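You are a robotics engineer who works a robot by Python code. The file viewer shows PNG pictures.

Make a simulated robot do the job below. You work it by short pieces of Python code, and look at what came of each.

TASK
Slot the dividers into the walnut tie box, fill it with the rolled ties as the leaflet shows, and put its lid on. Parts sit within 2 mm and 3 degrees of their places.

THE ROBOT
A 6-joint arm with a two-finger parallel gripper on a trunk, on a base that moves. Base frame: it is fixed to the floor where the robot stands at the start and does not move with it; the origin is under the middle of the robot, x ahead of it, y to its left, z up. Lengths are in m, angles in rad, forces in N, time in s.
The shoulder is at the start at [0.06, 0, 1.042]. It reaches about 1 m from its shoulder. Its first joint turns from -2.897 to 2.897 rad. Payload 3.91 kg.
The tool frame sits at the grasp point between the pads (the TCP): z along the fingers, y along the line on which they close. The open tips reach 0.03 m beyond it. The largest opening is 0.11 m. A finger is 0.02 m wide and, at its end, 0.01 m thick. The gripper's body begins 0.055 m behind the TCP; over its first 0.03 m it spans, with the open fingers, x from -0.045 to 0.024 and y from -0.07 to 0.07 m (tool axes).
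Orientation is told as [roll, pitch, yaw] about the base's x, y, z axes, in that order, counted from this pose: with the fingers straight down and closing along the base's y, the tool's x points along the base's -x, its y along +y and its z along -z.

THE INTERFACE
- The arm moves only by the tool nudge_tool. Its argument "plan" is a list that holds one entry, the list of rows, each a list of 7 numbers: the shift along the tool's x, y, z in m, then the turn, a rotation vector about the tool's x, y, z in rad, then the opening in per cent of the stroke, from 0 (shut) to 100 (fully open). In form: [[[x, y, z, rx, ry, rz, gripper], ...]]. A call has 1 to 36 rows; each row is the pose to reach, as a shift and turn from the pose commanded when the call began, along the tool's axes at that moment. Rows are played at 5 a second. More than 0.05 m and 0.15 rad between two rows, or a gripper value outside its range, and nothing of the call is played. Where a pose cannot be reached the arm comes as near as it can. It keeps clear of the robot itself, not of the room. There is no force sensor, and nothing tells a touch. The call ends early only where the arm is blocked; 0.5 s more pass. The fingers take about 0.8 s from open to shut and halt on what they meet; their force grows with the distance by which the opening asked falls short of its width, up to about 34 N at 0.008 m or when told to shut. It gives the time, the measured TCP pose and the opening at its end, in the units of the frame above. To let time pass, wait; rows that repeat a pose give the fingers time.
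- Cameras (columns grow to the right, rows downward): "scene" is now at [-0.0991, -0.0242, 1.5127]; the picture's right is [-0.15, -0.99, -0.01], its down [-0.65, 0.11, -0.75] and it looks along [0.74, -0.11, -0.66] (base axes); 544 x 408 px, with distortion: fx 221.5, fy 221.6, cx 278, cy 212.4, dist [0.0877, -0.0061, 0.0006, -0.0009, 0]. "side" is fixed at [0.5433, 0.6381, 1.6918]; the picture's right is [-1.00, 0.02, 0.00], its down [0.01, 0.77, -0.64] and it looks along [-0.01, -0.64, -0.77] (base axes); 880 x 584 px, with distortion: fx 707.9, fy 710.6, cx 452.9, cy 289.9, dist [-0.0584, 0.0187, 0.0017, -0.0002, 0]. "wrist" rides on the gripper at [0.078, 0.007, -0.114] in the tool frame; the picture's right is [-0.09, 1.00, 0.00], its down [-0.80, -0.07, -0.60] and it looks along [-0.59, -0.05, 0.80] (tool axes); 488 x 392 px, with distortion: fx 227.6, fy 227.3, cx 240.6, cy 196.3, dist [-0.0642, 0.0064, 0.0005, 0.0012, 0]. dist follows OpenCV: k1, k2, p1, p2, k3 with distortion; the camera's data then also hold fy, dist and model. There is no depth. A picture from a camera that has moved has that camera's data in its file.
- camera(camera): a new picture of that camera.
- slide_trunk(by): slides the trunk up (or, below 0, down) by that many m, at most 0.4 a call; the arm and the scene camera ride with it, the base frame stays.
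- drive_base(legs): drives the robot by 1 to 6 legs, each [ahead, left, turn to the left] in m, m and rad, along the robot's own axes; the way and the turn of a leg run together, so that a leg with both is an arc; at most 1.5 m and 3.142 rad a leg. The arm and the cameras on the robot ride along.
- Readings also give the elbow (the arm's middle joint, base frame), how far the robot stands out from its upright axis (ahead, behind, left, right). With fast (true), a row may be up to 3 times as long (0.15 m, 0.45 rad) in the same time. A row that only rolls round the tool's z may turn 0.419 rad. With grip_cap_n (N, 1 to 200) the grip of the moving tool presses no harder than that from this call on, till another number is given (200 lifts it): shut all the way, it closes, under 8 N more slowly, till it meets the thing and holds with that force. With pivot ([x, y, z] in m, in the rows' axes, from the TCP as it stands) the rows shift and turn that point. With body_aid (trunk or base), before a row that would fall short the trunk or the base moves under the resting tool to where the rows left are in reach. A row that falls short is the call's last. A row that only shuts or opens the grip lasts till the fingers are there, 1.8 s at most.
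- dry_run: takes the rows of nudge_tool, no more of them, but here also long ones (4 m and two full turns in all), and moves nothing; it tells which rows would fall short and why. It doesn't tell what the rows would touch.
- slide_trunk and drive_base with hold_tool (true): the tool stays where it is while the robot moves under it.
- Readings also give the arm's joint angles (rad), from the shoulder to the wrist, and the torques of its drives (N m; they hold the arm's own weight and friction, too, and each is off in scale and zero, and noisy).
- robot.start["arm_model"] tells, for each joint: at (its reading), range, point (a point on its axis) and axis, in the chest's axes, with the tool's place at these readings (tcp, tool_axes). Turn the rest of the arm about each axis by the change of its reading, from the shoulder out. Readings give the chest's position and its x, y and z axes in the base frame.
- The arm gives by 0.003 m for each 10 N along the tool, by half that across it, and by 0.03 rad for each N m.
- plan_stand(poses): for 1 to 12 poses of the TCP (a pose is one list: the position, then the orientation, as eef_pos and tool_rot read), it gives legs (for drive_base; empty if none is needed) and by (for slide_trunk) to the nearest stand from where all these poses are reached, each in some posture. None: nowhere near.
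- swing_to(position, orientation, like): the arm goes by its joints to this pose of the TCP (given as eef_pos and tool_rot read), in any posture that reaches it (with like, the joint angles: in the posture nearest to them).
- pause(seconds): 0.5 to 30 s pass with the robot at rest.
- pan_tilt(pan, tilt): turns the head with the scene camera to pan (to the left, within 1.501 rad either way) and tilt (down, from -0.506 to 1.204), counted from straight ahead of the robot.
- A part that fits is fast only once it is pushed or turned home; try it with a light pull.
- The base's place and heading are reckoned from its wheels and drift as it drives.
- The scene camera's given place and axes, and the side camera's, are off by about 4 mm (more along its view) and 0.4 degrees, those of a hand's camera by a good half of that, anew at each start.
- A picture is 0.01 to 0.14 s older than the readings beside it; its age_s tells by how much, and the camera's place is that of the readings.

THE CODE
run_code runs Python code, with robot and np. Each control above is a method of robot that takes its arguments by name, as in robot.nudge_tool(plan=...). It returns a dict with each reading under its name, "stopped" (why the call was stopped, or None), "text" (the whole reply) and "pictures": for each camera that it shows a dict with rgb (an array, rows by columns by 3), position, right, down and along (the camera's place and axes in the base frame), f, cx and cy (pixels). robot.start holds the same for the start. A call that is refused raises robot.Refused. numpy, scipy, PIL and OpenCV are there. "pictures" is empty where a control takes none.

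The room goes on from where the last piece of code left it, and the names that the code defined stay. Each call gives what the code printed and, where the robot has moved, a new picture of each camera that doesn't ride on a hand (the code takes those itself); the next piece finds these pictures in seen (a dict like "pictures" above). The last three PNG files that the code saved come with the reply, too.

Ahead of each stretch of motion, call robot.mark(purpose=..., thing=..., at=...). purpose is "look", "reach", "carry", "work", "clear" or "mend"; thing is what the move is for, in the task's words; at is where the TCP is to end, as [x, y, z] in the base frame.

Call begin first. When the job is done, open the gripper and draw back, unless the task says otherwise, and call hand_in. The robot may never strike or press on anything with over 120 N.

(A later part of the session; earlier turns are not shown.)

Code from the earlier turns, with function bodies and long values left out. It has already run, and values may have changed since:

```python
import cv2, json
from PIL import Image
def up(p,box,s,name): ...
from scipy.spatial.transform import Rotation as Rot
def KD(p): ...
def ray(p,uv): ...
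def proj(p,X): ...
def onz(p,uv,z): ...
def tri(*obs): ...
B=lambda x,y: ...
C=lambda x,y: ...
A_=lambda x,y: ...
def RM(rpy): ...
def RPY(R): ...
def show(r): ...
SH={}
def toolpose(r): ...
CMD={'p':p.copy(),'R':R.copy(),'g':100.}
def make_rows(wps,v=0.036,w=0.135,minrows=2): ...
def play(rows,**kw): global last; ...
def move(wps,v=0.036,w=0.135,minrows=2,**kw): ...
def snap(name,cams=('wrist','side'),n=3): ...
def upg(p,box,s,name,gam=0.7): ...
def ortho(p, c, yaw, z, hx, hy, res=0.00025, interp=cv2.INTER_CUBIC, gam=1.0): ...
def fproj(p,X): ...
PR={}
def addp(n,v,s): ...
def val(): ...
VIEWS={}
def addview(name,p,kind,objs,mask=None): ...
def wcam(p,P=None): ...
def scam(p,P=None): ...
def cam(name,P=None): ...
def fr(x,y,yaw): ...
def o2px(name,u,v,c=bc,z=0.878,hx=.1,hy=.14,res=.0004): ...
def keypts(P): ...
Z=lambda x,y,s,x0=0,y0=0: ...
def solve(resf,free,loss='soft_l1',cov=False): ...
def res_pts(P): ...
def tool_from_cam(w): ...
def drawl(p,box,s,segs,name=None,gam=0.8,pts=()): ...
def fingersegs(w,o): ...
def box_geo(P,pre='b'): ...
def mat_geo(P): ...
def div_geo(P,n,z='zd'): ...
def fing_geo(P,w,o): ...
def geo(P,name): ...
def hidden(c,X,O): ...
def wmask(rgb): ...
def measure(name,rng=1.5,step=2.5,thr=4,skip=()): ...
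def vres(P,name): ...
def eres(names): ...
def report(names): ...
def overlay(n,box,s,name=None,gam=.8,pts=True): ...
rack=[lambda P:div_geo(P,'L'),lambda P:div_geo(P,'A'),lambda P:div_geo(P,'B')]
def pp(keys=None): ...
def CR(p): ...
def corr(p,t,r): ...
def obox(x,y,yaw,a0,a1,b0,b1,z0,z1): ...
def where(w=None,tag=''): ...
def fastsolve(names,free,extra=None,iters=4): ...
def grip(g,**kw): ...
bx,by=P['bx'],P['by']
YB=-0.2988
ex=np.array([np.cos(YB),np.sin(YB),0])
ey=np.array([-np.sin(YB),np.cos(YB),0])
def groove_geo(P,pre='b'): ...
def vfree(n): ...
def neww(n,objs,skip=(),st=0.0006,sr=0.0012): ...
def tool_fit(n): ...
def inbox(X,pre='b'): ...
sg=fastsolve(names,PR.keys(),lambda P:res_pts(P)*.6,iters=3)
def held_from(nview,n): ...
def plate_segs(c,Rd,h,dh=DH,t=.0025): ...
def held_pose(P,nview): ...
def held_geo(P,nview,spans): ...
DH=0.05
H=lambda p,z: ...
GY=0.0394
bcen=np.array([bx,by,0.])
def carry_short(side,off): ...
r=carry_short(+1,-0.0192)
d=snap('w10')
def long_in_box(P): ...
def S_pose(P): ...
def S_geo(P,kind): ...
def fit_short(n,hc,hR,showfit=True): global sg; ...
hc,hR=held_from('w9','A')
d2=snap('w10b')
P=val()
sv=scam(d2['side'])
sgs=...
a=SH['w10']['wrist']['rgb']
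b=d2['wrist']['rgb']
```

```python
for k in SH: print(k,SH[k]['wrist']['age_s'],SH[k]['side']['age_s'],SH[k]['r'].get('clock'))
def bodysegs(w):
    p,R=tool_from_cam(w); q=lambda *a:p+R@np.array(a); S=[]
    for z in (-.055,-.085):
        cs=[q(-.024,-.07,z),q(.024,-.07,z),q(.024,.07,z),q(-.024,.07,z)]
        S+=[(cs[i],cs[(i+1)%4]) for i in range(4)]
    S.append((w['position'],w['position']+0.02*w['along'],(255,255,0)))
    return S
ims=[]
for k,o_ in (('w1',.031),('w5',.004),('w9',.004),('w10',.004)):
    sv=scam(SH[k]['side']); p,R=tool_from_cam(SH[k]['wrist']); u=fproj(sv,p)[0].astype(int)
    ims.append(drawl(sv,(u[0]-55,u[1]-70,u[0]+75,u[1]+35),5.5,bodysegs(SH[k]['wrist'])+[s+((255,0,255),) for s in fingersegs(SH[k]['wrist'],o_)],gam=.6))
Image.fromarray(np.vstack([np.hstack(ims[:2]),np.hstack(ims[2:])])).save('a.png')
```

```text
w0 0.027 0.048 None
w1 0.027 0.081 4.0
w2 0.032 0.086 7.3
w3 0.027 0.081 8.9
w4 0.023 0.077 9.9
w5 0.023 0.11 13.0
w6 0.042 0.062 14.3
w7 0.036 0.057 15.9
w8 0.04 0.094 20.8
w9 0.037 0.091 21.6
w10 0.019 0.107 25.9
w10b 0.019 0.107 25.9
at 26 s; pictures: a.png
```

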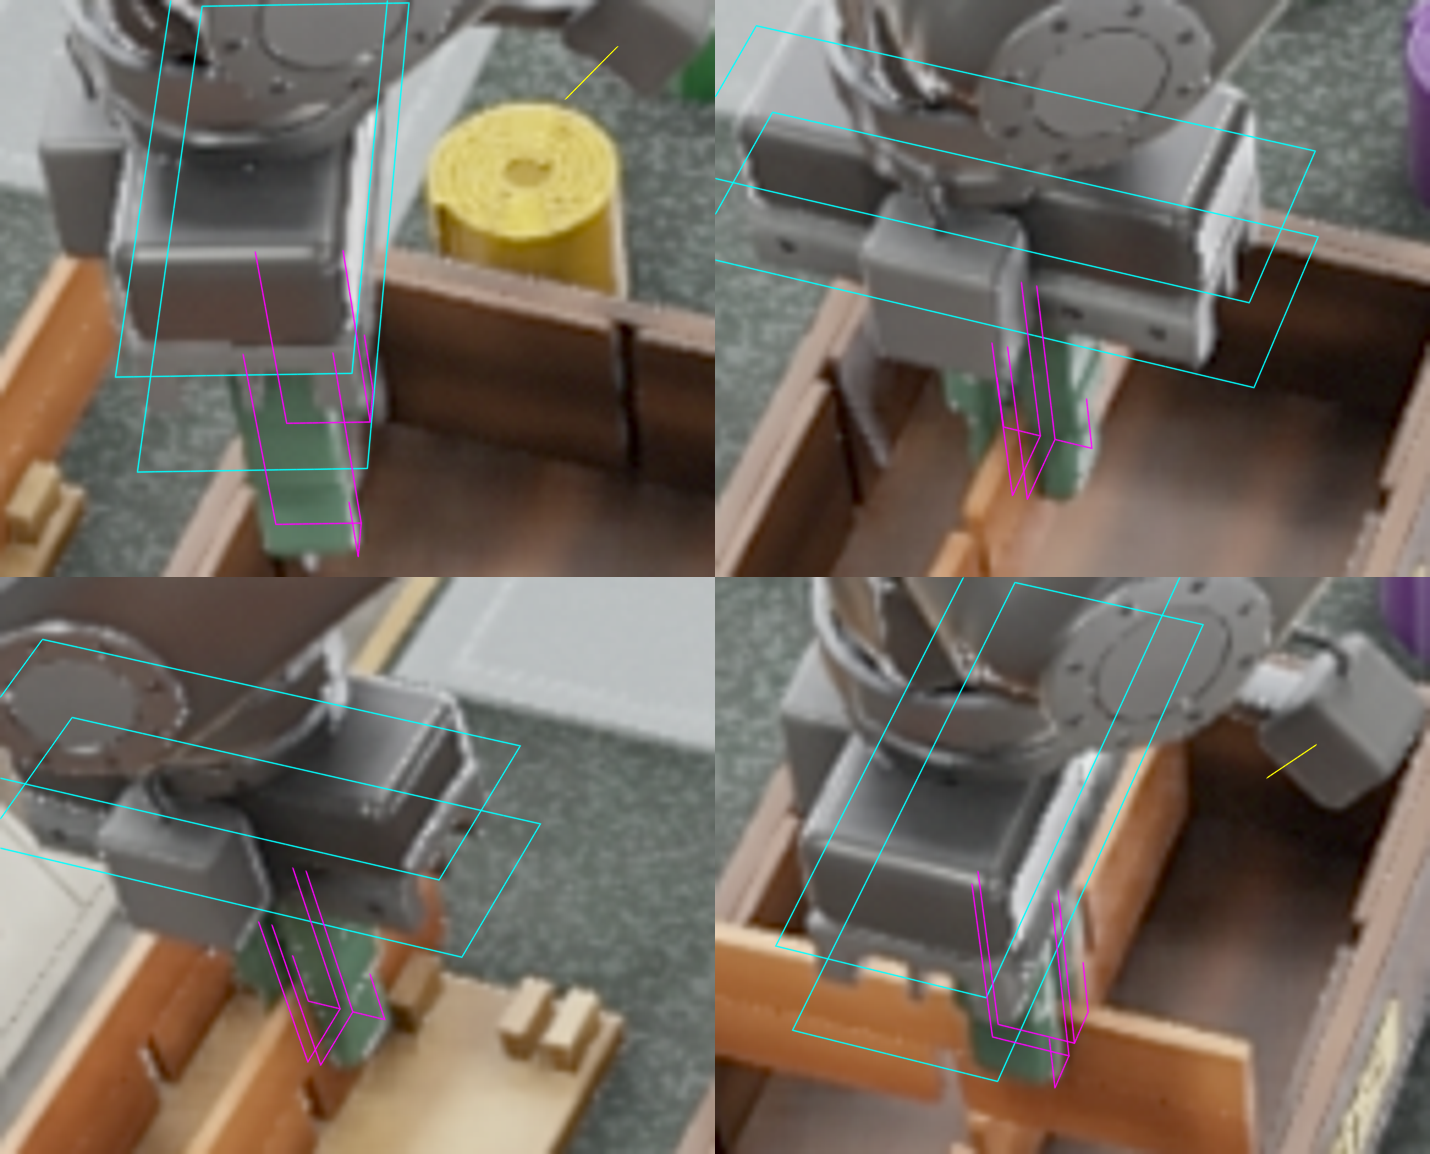

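```python
n='w10'; fr_=['Sx','Sy','Sz','Sa','Sb','Sc','Sh2']
for k,s in zip(fr_,(.005,.005,.02,.02,.1,.02,.0008)): PR[k][2]=s
def rp(P):
    c,R=S_pose(P); h=P['Sh2']; sv=cam('w10s',P); wv=cam('w10',P)
    return np.concatenate([fproj(sv,c+R@[h,0,0])[0]-Z(233,286,6.5,270,270),fproj(sv,c+R@[-h,0,0])[0]-Z(956,449,6.5,270,270),fproj(sv,c+R@[0,.0025,-.025])[0]-Z(598,455,6.5,270,270),
        fproj(wv,c+R@[-h,0,0])[0]-Z(968-660,343,12,205,55)])/.4
solve(rp,fr_); pp(fr_); print(rp(val())*.4)
for rng in (1.5,1.2,1.0):
    measure(n+'h',rng,thr=2); measure(n+'s',rng,thr=2); sg=fastsolve([n+'h',n+'s'],fr_)
report([n+'h',n+'s']); pp(fr_)
c,R=S_pose(val())
for e in (1,-1): print('end',e,'bottom',inbox(c+R@[e*.0785,0,-DH])*1e3)
print('notch',inbox(c+R@[0,0,-DH])*1e3)
u=fproj(cam(n+'s'),c)[0].astype(int)
overlay(n+'s',(u[0]-70,u[1]-35,u[0]+75,u[1]+60),9,'a.png')
Rd=R@np.array([[0,-1,0],[1,0,0],[0,0,1.]])
a=drawl(cam('w10'),(205,40,260,220),6,plate_segs(c,Rd,.0785,DH))
P=val(); b=drawl(cam('w9'),(205,40,260,220),6,plate_segs(np.array([P['Ax'],P['Ay'],P['zd']]),Rot.from_euler('z',P['Ayaw']).as_matrix(),.0785,DH))
Image.fromarray(np.hstack([b,drawl(cam('w9'),(205,40,260,220),6,[]),drawl(cam('w10'),(205,40,260,220),6,[]),a])).save('b.png')
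```

```text
Sx=0.0015(0.6) Sy=0.0410(0.1) Sz=0.9352(0.3) Sa=0.0176(1.9) Sb=0.0004(4.6) Sc=0.0200(2.2) Sh2=0.0792(0.6)
[ 0.2069  0.2122  0.3231  0.2385 -0.1127 -0.6622  0.0514  0.1144]
w10h rms 0.32 Se:0.17(2) St-1:0.06(25) St1:-0.07(26)
w10s rms 0.18 Sb:-0.10(5) Sbb:0.01(17) Sbf:-0.06(13) Sf:-0.43(5) Stb:-0.06(8) Stb2:0.13(8) Stf:-0.12(10) Stf2:0.02(10)
Sx=0.0023(0.4) Sy=0.0403(0.4) Sz=0.9344(0.6) Sa=0.0082(5.0) Sb=0.0009(8.8) Sc=0.0177(5.9) Sh2=0.0798(0.4)
end 1 bottom [ 80.7291  42.1487 884.3195]
end -1 bottom [-76.2461  39.3655 884.4445]
notch [  2.2415  40.7571 884.382 ]
at 26 s; pictures: a.png, b.png
```

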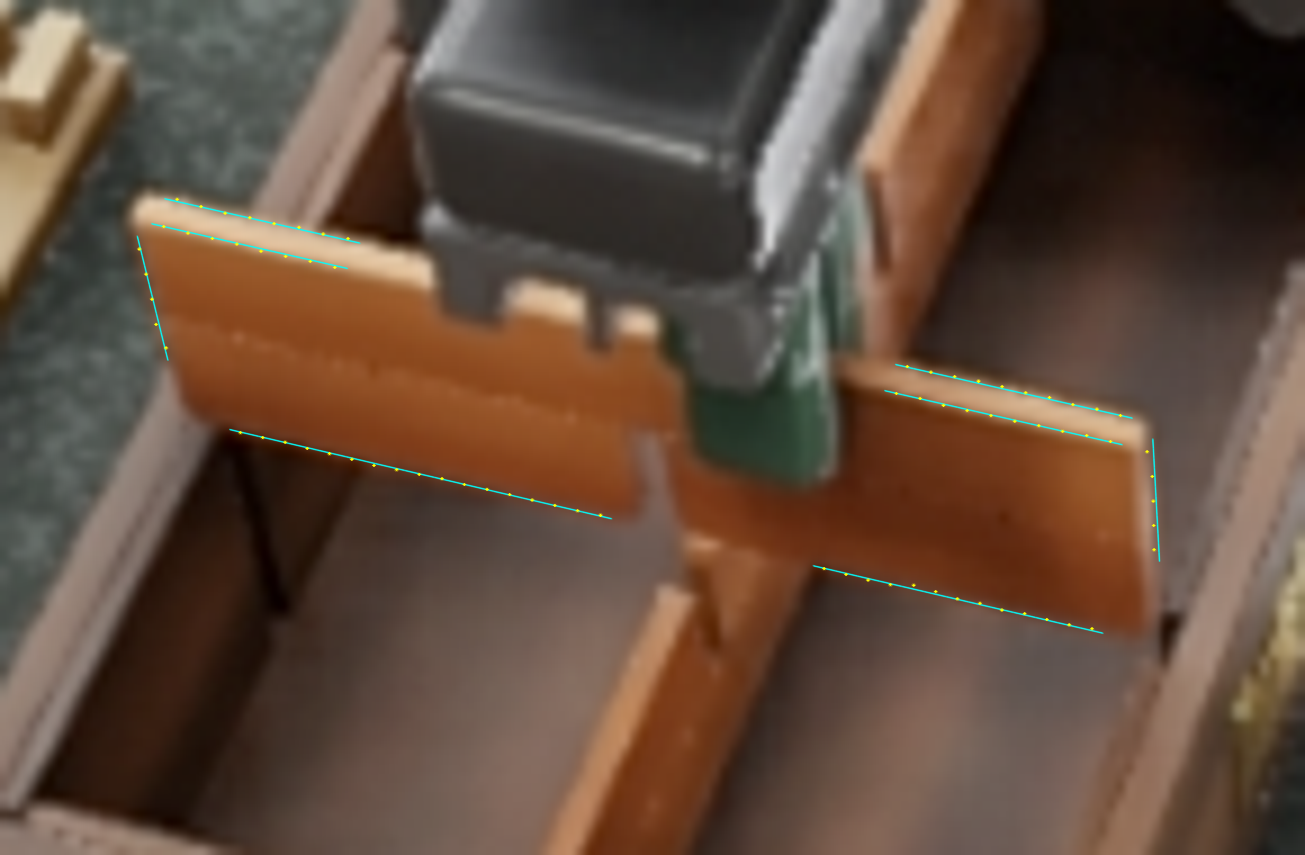

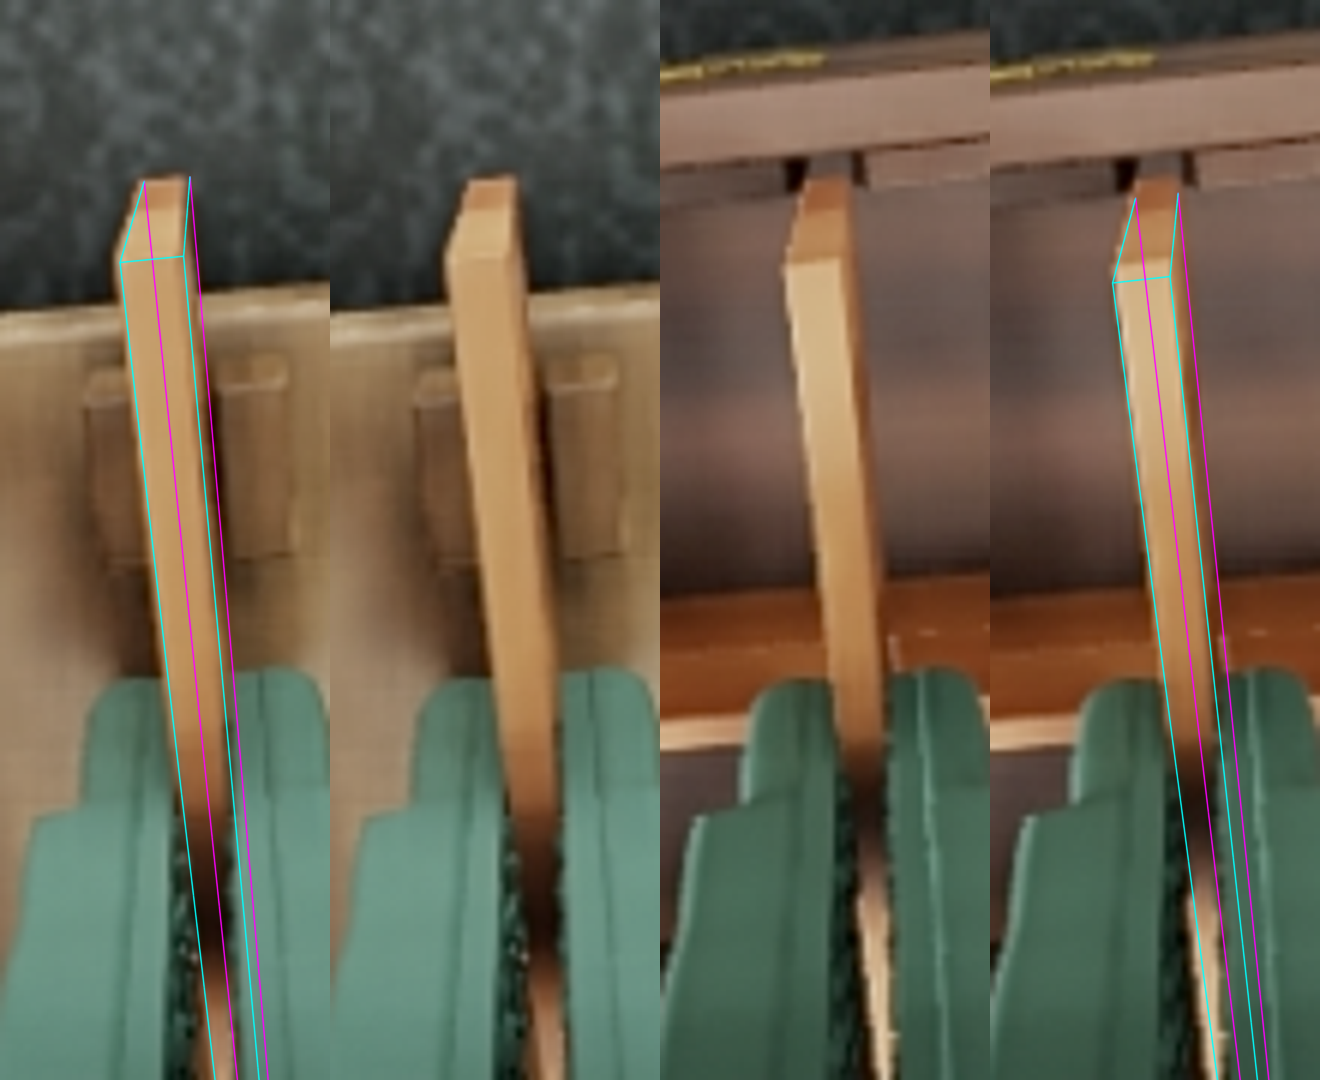

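```python
def pad_plane(n):
    p,R=tool_fit(n); Rb=Rot.from_euler('z',PR['byaw'][0]).as_matrix(); return inbox(p),Rb.T@R
def S_geo(P,kind):
    c,R=S_pose(P); q=lambda a,b,z:c+R@np.array([a,b,z]); h=P['Sh2']; t=.0025
    if kind=='w':
        E={'St1':(q(-h+.003,t,0),q(-.04,t,0)),'St-1':(q(-h+.003,-t,0),q(-.04,-t,0)),'Se':(q(-h,-.001,0),q(-h,.001,0)),'Sm':(q(-h,-.001,-.025),q(-h,.001,-.025))}
    else:
        E={'Sb':(q(h,t,-.004),q(h,t,-.024)),'Sf':(q(-h,-t,-.004),q(-h,-t,-.024)),
           'Stf':(q(-h+.003,-t,0),q(-.04,-t,0)),'Stb':(q(.045,-t,0),q(h-.003,-t,0)),'Stf2':(q(-h+.003,t,0),q(-.04,t,0)),'Stb2':(q(.045,t,0),q(h-.003,t,0)),
           'Sbf':(q(-h+.008,t,-DH),q(-.025,t,-DH)),'Sbb':(q(.008,t,-DH),q(h-.008,t,-DH))}
    return E,[]
pt,Rt=pad_plane('w10'); print(pt,Rt)
def inplane(P):
    c,R=S_pose(P); cb=np.array([P['Sx'],P['Sy'],P['Sz']]); Rb=cv2.Rodrigues(np.array([P['Sa'],P['Sb'],P['Sc']]))[0]
    return np.array([((cb-pt)@Rt[:,1]-0.0001)/0.00025,(Rb[:,0]@Rt[:,1])/0.002,(Rb[:,2]@Rt[:,1])/0.003])
PR['Sh2'][:]=[0.0792,0.0792,0.0004]
solve(lambda P:np.r_[rp(P),inplane(P)],fr_); pp(fr_); print(rp(val())*.4)
for rng in (1.0,1.0):
    measure(n+'h',rng,thr=2); measure(n+'s',rng,thr=2); sg=fastsolve([n+'h',n+'s'],fr_,lambda P:np.r_[inplane(P),rp(P)])
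report([n+'h',n+'s']); pp(fr_); print(inplane(val()),rp(val())*.4)
c,R=S_pose(val())
for e in (1,-1): print('end',e,'bottom',inbox(c+R@[e*.079,0,-DH])*1e3)
print('notch',inbox(c+R@[0,0,-DH])*1e3)
u=fproj(cam(n+'s'),c)[0].astype(int); Rd=R@np.array([[0,-1,0],[1,0,0],[0,0,1.]])
drawl(cam(n+'s'),(u[0]-70,u[1]-35,u[0]+75,u[1]+60),9,plate_segs(c,Rd,.0792,DH)+[(c+R@[e*.003,.0025,-.025],c+R@[e*.003,.0025,-.05]) for e in (1,-1)],'a.png')
P=val(); f=fr(P['bx'],P['by'],P['byaw']); gx=P['hw']-P['tw']
drawl(cam('w10'),(210,55,255,110),18,plate_segs(c,Rd,.0792,DH)+[(f(-gx,.03,P['zt']),f(-gx,.05,P['zt']),(255,255,0))],'b.png')
```

```text
[-0.0207  0.0392  0.947 ] [[-1.     -0.002   0.0032]
 [-0.0019  1.      0.0059]
 [-0.0032  0.0059 -1.    ]]
Sx=0.0023(0.4) Sy=0.0396(0.4) Sz=0.9329(0.6) Sa=0.0063(5.0) Sb=0.0168(8.8) Sc=0.0025(5.9) Sh2=0.0798(0.4)
[ 0.5171  0.0535  0.1962  0.5931  0.1921 -0.7198  0.0103  0.2642]
w10h rms 0.18 Se:0.07(2) Sm:0.05(2) St-1:-0.06(25) St1:-0.07(25)
w10s rms 0.20 Sbb:0.06(17) Sbf:-0.03(13) Sf:-0.70(3) Stb:-0.11(8) Stb2:0.11(8) Stf:-0.11(10) Stf2:0.02(10)
Sx=0.0023(0.3) Sy=0.0395(0.1) Sz=0.9331(0.3) Sa=0.0068(2.6) Sb=0.0231(3.4) Sc=0.0028(1.6) Sh2=0.0799(0.2)
[-0.0325  0.3776 -0.2995] [ 0.5255  0.178   0.2868  0.2669  0.3217 -0.7877 -0.2652  0.279 ]
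end 1 bottom [ 80.0852  40.0313 881.2484]
end -1 bottom [-77.872   39.5806 884.8971]
notch [  1.1066  39.8059 883.0727]
at 26 s; pictures: a.png, b.png
```

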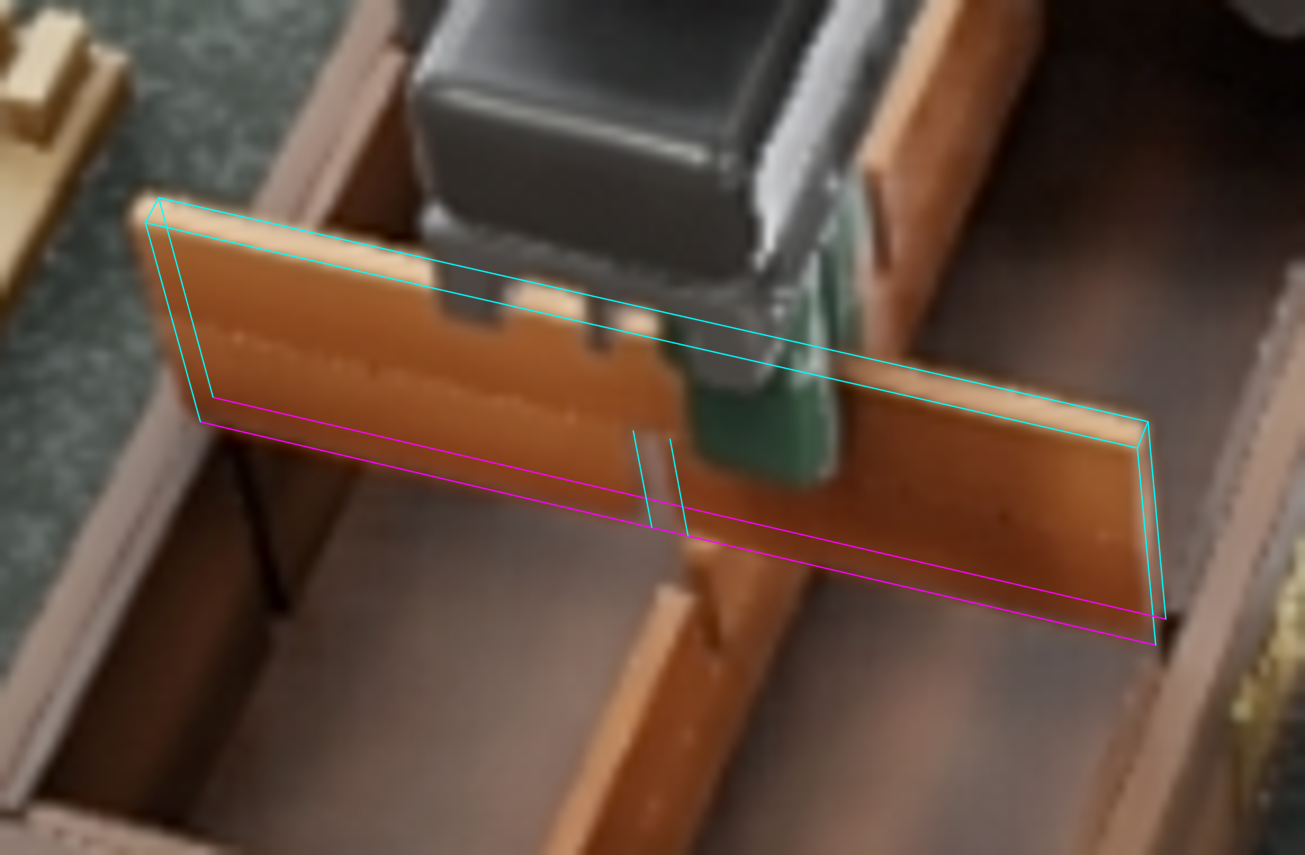

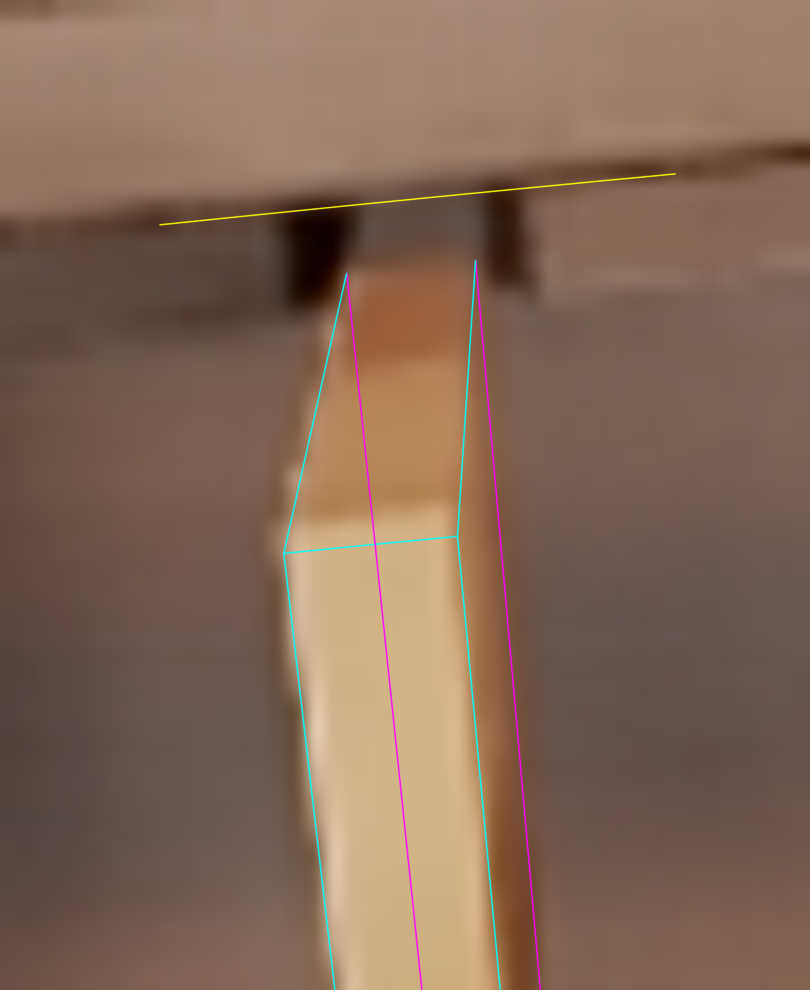

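```python
robot.mark(purpose='mend',thing='short divider',at=H(bcen-0.0235*ex+GY*ey,0.94).tolist())
def box2w(v): P=val(); return fr(P['bx'],P['by'],P['byaw'])(*v)
def desired_tool(n,side,ztop):
    """tool pose that puts the held short divider upright in its grooves, its top at ztop"""
    p,R=tool_fit(n); c,Rd=S_pose(val()); Rb=Rot.from_euler('z',PR['byaw'][0]).as_matrix()
    dR=Rb@Rd.T; return box2w([0,side*GY,ztop])+dR@(p-c),dR@R
pd_,Rd_=desired_tool('w10',1,0.926); print(inbox(pd_),RPY(Rd_))
p0=CMD['p'].copy(); pd_=pd_-0.0002*ex
r=move([(H(pd_,0.9435),Rd_,0,0.003),(pd_,Rd_,0,0.004)],w=0.02)
d=snap('w11'); where(d['wrist'])
def fit_short(n,nprev):
    global sg,pt,Rt
    p0,R0_=tool_fit(nprev); c0,Rd0=S_pose(val()); hc_,hR_=R0_.T@(c0-p0),R0_.T@Rd0
    neww(n,[box_geo,groove_geo,mat_geo,long_in_box],skip=('f','m'))
    m=VIEWS[n]['mask'].astype(np.uint8); cv2.fillPoly(m,[np.array([[222,62],[243,60],[252,215],[230,215]])],1); VIEWS[n]['mask']=m>0
    for rng in (2.5,1.2): measure(n,rng,thr=2); fastsolve([n],vfree(n)+['Kx','Ky','Kyaw','zk'])
    print('view corr',[float(round(PR[k][0],4)) for k in vfree(n)],'rms',np.sqrt(np.mean(vres(val(),n)**2))); print('long divider in box',inbox([PR['Kx'][0],PR['Ky'][0],PR['zk'][0]])*1e3,PR['Kyaw'][0]-PR['byaw'][0])
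    p,R=tool_fit(n); c=inbox(p+R@hc_); Rb=Rot.from_euler('z',PR['byaw'][0]).as_matrix(); rv=Rot.from_matrix(Rb.T@R@hR_).as_rotvec()
    print('predicted',c*1e3,rv)
    for k,v,s in zip(('Sx','Sy','Sz','Sa','Sb','Sc'),np.r_[c,rv],(.002,.001,.004,.005,.02,.005)): addp(k,v,s)
    VIEWS[n+'h']=dict(p=VIEWS[n]['p'],kind='w',objs=[lambda P:S_geo(P,'w')],mask=None)
    for k in vfree(n): addp(k.replace(n,n+'h'),PR[k][0],1e-5)
    addview(n+'s',SH[n]['side'],'s',[lambda P:S_geo(P,'s'),lambda P:({},box_geo(P)[1]+long_in_box(P)[1])])
    fr_=['Sx','Sy','Sz','Sa','Sb','Sc']; pt,Rt=pad_plane(n)
    for rng in (1.5,1.2,1.0):
        measure(n+'h',rng,thr=2); measure(n+'s',rng,thr=2); sg=fastsolve([n+'h',n+'s'],fr_,inplane)
    report([n+'h',n+'s']); pp(fr_)
    c,R=S_pose(val())
    for e in (1,-1): print('end',e,'bottom',inbox(c+R@[e*.079,0,-DH])*1e3)
    print('notch',inbox(c+R@[0,0,-DH])*1e3)
    u=fproj(cam(n+'s'),c)[0].astype(int); Rd=R@np.array([[0,-1,0],[1,0,0],[0,0,1.]])
    drawl(cam(n+'s'),(u[0]-70,u[1]-35,u[0]+75,u[1]+60),9,plate_segs(c,Rd,.0796,DH),'a.png')
    drawl(cam(n),(205,40,260,120),12,plate_segs(c,Rd,.0796,DH),'b.png')
fit_short('w11','w10')
```

```text
[-0.0233  0.0393  0.9394] [-0.0009 -0.0263 -0.2998]
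rows 4 stopped None pos [0.6278, 0.0743, 0.9402] rot [-0.004, -0.027, -0.299] grip 0.0038 err mm [1.1  1.27 0.84] rot err [-0.0032  0.0002  0.0007] tq [-0.89, -13.81, -1.15, -4.96, -0.77, -0.1, 0.01]
 tool by cam [0.627  0.0734 0.9398] [-0.0027 -0.0274 -0.2992] minus cmd mm [0.31 0.36 0.42] rot [-0.0021 -0.0005  0.0005]
view corr [-0.0, -0.0001, 0.0005, -0.0002, 0.0001, 0.0002] rms 0.27102639883281143
long divider in box [ -0.1628  -0.0564 870.2308] 4.757437460400915e-05
predicted [  0.2393  39.7936 926.0024] [-0.0017 -0.0013  0.0004]
w11h rms 0.16 Se:-0.19(2) Sm:0.11(2) St-1:-0.00(25) St1:-0.02(25)
w11s rms 0.13 Sb:0.06(3) Sbb:-0.04(17) Sbf:0.11(13) Sf:0.14(3) Stb:-0.18(8) Stb2:0.11(8) Stf:-0.01(10) Stf2:0.10(10)
Sx=0.0001(0.1) Sy=0.0398(0.1) Sz=0.9263(0.3) Sa=-0.0025(2.3) Sb=-0.0055(3.5) Sc=-0.0009(1.5)
end 1 bottom [ 79.3996  39.5615 876.7303]
end -1 bottom [-78.598   39.7078 875.8601]
notch [  0.4008  39.6347 876.2952]
at 28 s; pictures: scene, side, a.png, b.png
```

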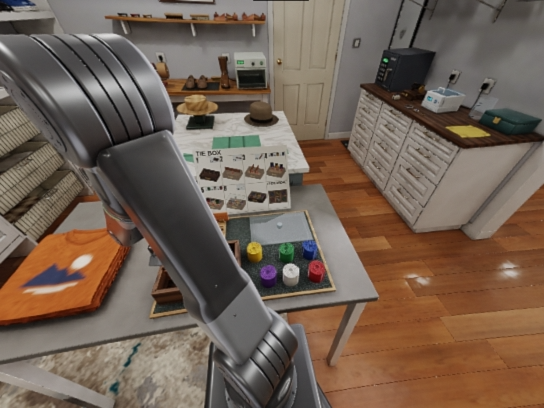

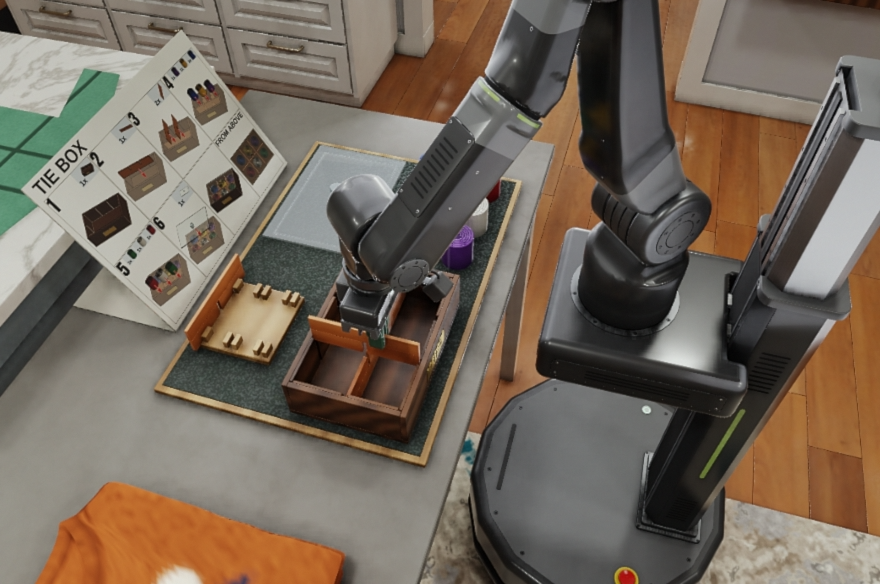

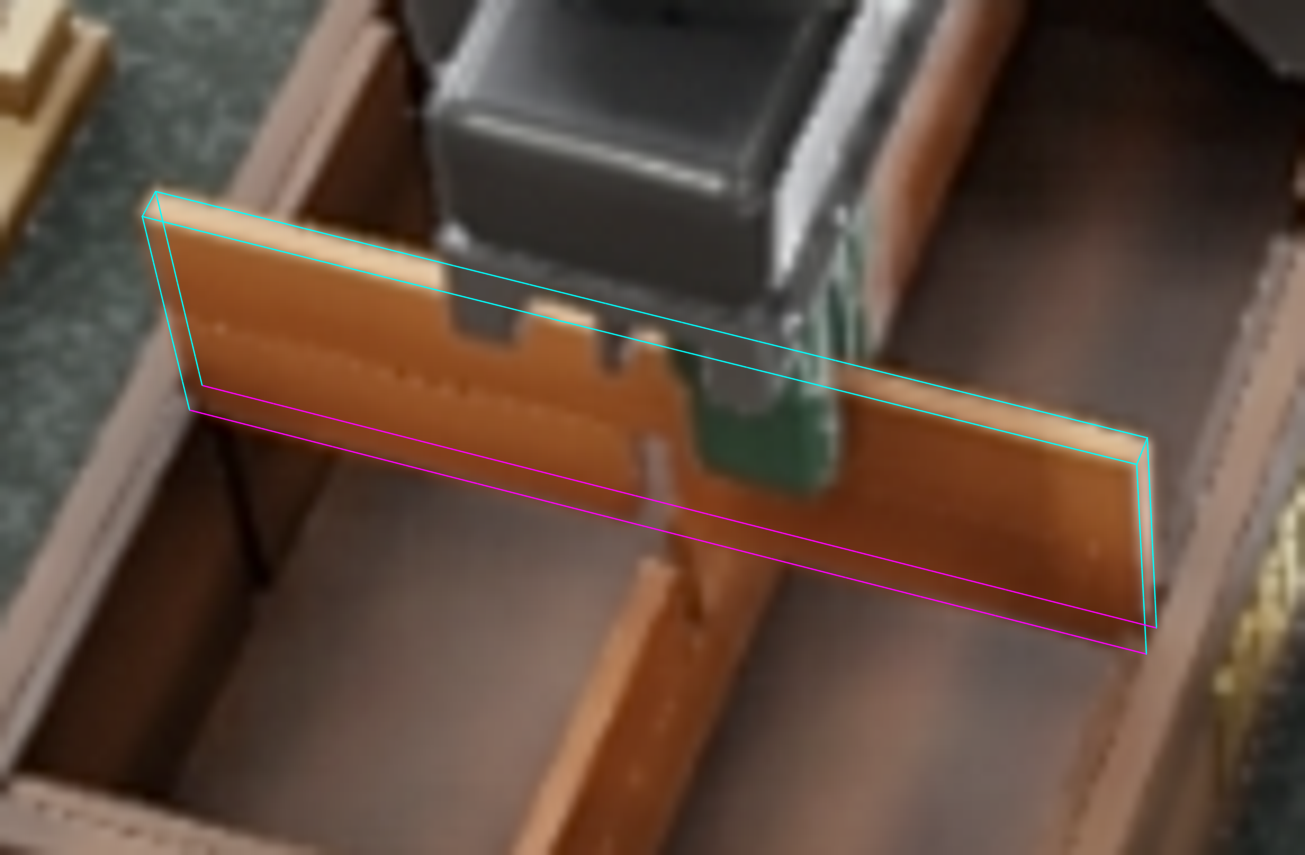

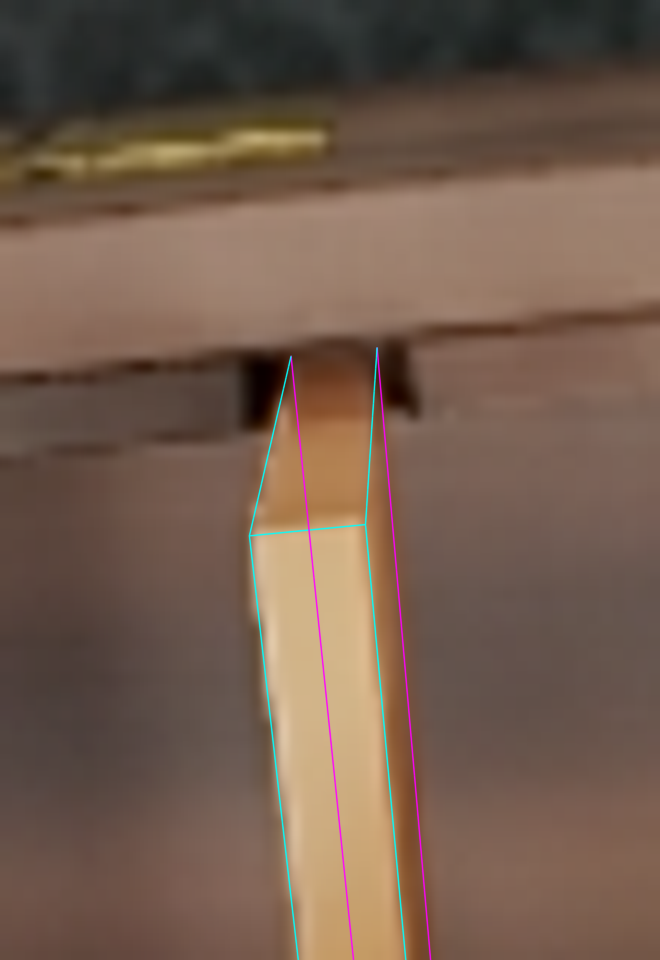

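```python
robot.mark(purpose='carry',thing='short divider',at=H(CMD['p'],0.882).tolist())
Rn=Rot.from_rotvec(0.003*ey).as_matrix()@CMD['R']; p1=CMD['p']-0.0002*ey
r=move([(H(p1,0.926),Rn,0,0.006),(H(p1,0.890),Rn,0,0.013),(H(p1,0.8795),Rn,0,0.006)])
d=snap('w12'); where(d['wrist'])
fit_short('w12','w11')
up(d['wrist'],(0,0,488,240),3,'c.png')
```

```text
rows 8 stopped None pos [0.6268, 0.0733, 0.8821] rot [-0.002, -0.027, -0.299] grip 0.0038 err mm [0.16 0.46 2.6 ] rot err [-0.0021 -0.0032  0.0007] tq [-0.58, -10.94, -0.73, -2.7, -0.07, -0.13, -0.03]
 tool by cam [0.6268 0.0735 0.884 ] [ 0.0002 -0.0258 -0.2972] minus cmd mm [0.16 0.68 4.54] rot [ 0.0003 -0.0027  0.0026]
view corr [-0.0003, -0.0001, 0.0008, -0.0001, -0.0004, 0.0009] rms 0.30315980920013874
long divider in box [ -0.3939  -0.0564 870.4786] 0.00021115455849479714
predicted [  0.0164  39.5652 870.2893] [ 0.0006 -0.0039  0.0004]
w12h rms 0.20 St-1:-0.10(25) St1:0.04(25)
w12s rms 0.24 Sbb:-0.13(12) Sbf:0.21(2) Stb:-0.09(8) Stb2:0.17(8) Stf:-0.09(9) Stf2:0.08(9)
Sx=0.0000(2.0) Sy=0.0396(0.1) Sz=0.8694(0.3) Sa=0.0004(2.4) Sb=-0.0058(4.6) Sc=0.0010(1.6)
end 1 bottom [ 79.3065  39.6635 819.8799]
end -1 bottom [-78.6907  39.5128 818.963 ]
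notch [  0.3079  39.5881 819.4214]
at 29 s; pictures: scene, side, a.png, b.png, c.png
```

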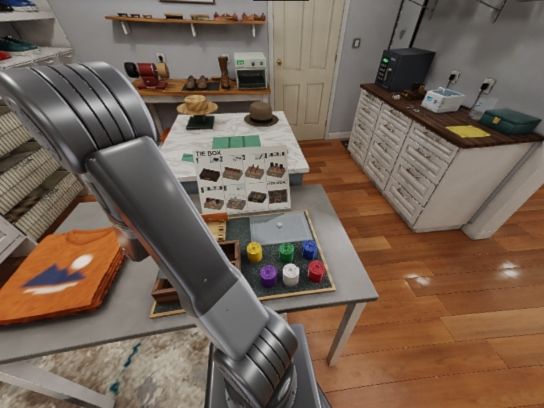

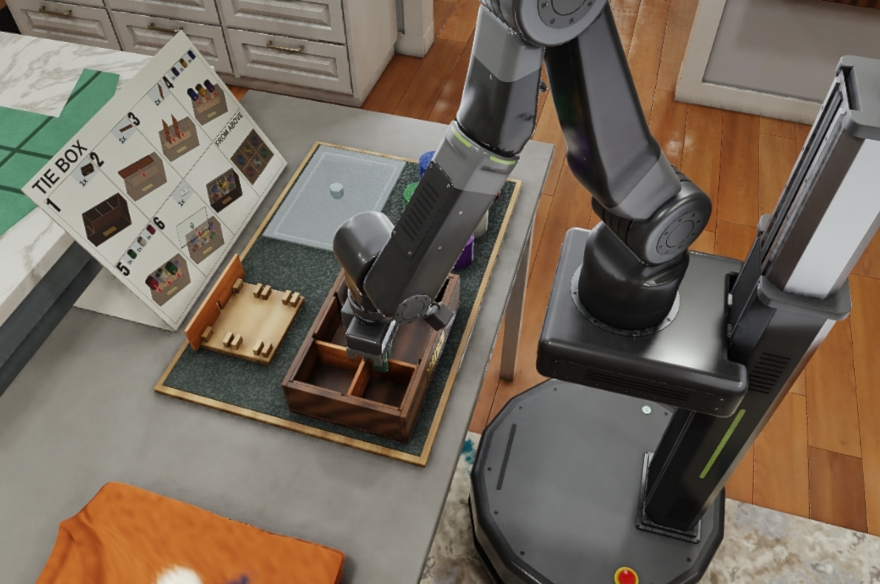

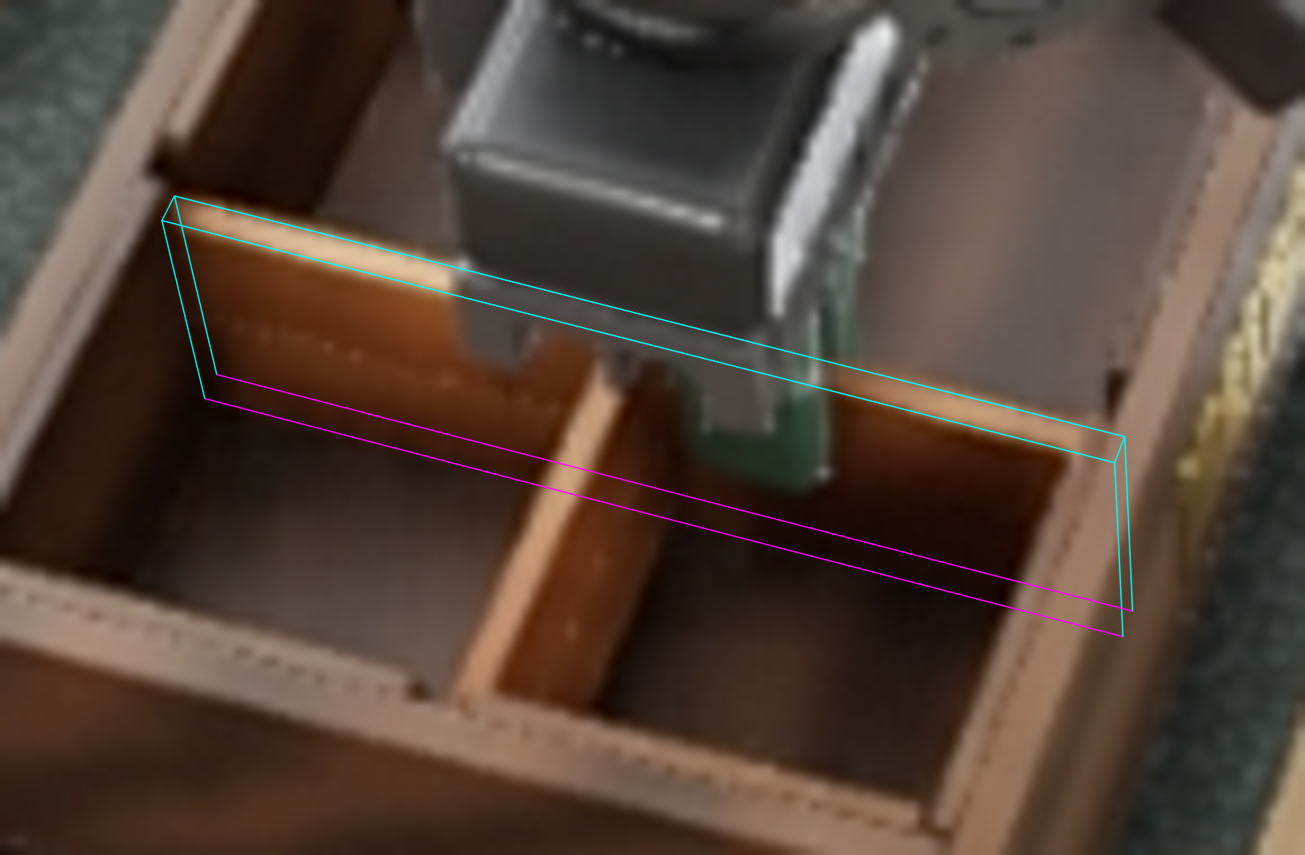

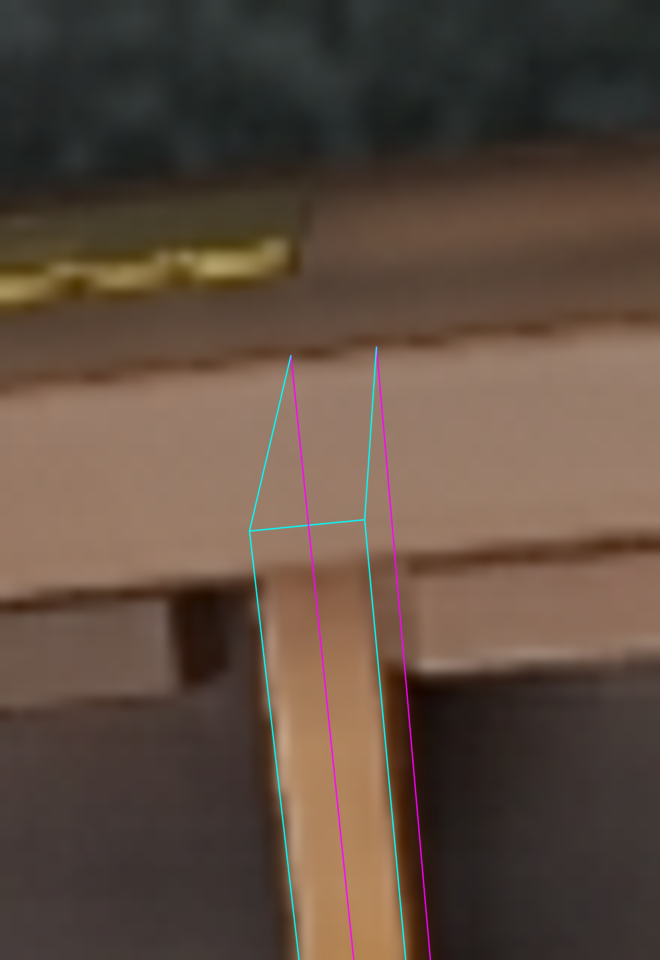

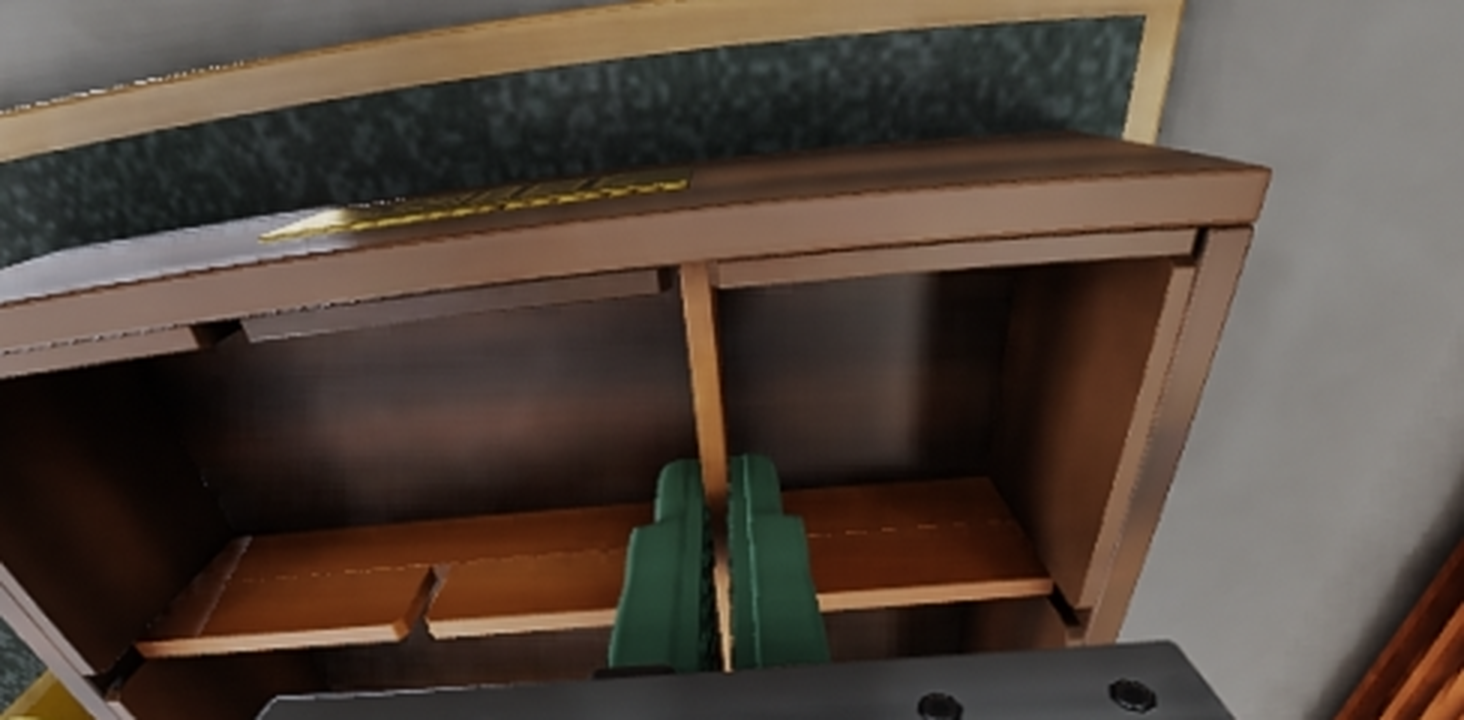

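```python
P=val()
robot.mark(purpose='clear',thing='short divider',at=H(CMD['p'],0.93).tolist())
r=grip(18)
p0=CMD['p'].copy(); Rc=CMD['R'].copy(); oo=lambda a:[0,0,YB+a]
gB=np.array([P['Bx'],P['By'],0.874])-0.020*ey-0.0008*ex; u=gB-p0; u[2]=0
robot.mark(purpose='reach',thing='short divider',at=gB.tolist())
r=move([(H(p0,0.915),Rc,18,0.025),(H(p0+0.06*u,0.942),oo(0.1),20),(H(p0+0.5*u,0.958),oo(0.8),20),(H(p0+0.95*u,0.938),oo(1.5),20),(H(gB,0.908),oo(np.pi/2),20,0.025),(gB,oo(np.pi/2),20,0.016)],v=0.04,w=0.14)
d=snap('w13'); where(d['wrist'])
neww('w13',[box_geo,mat_geo]+rack[2:],skip=('f',))
for rng in (2.5,1.2): measure('w13',rng,thr=2); fastsolve(['w13'],vfree('w13'))
report(['w13']); print([float(round(PR[k][0],4)) for k in vfree('w13')])
hc,hR=held_from('w13','B'); print(hc,'\n',hR)
overlay('w13',(0,0,488,240),3,'a.png',pts=False); up(d['side'],(130,150,470,450),4,'b.png')
```

```text
rows 1 stopped None pos [0.6274, 0.0732, 0.8793] rot [-0.004, -0.027, -0.299] grip 0.02 err mm [ 0.76  0.36 -0.2 ] rot err [-0.0041 -0.0026  0.0007] tq [-1.13, -16.47, -1.16, -3.47, -0.59, -0.05, 0.02]
rows 19 stopped None pos [0.8839, -0.067, 0.8746] rot [0.002, -0.001, 1.275] grip 0.0217 err mm [-0.23  1.14  0.6 ] rot err [0.0015 0.0016 0.003 ] tq [-1.28, -25.92, -1.11, -7.17, -0.84, 0.1, 0.04]
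 tool by cam [ 0.8852 -0.0677  0.8739] [0.0002 0.0003 1.274 ] minus cmd mm [ 1.06  0.42 -0.13] rot [-0.0002  0.0003  0.002 ]
w13 rms 0.27 Be-1:0.13(2) Bt-10:-0.13(27) Bt10:0.02(37) iB2:0.16(15) iL1:-0.05(8) miB:0.21(12) moB:-0.25(13) oB:-0.07(13) oL:-0.08(6)
[0.0003, -0.0007, -0.0005, 0.0001, -0.0003, 0.0006]
[-0.0201 -0.0003  0.0002] 
 [[ 0.0009 -1.      0.0004]
 [-1.     -0.0009  0.0003]
 [-0.0003 -0.0004 -1.    ]]
at 35 s; pictures: scene, side, a.png, b.png
```

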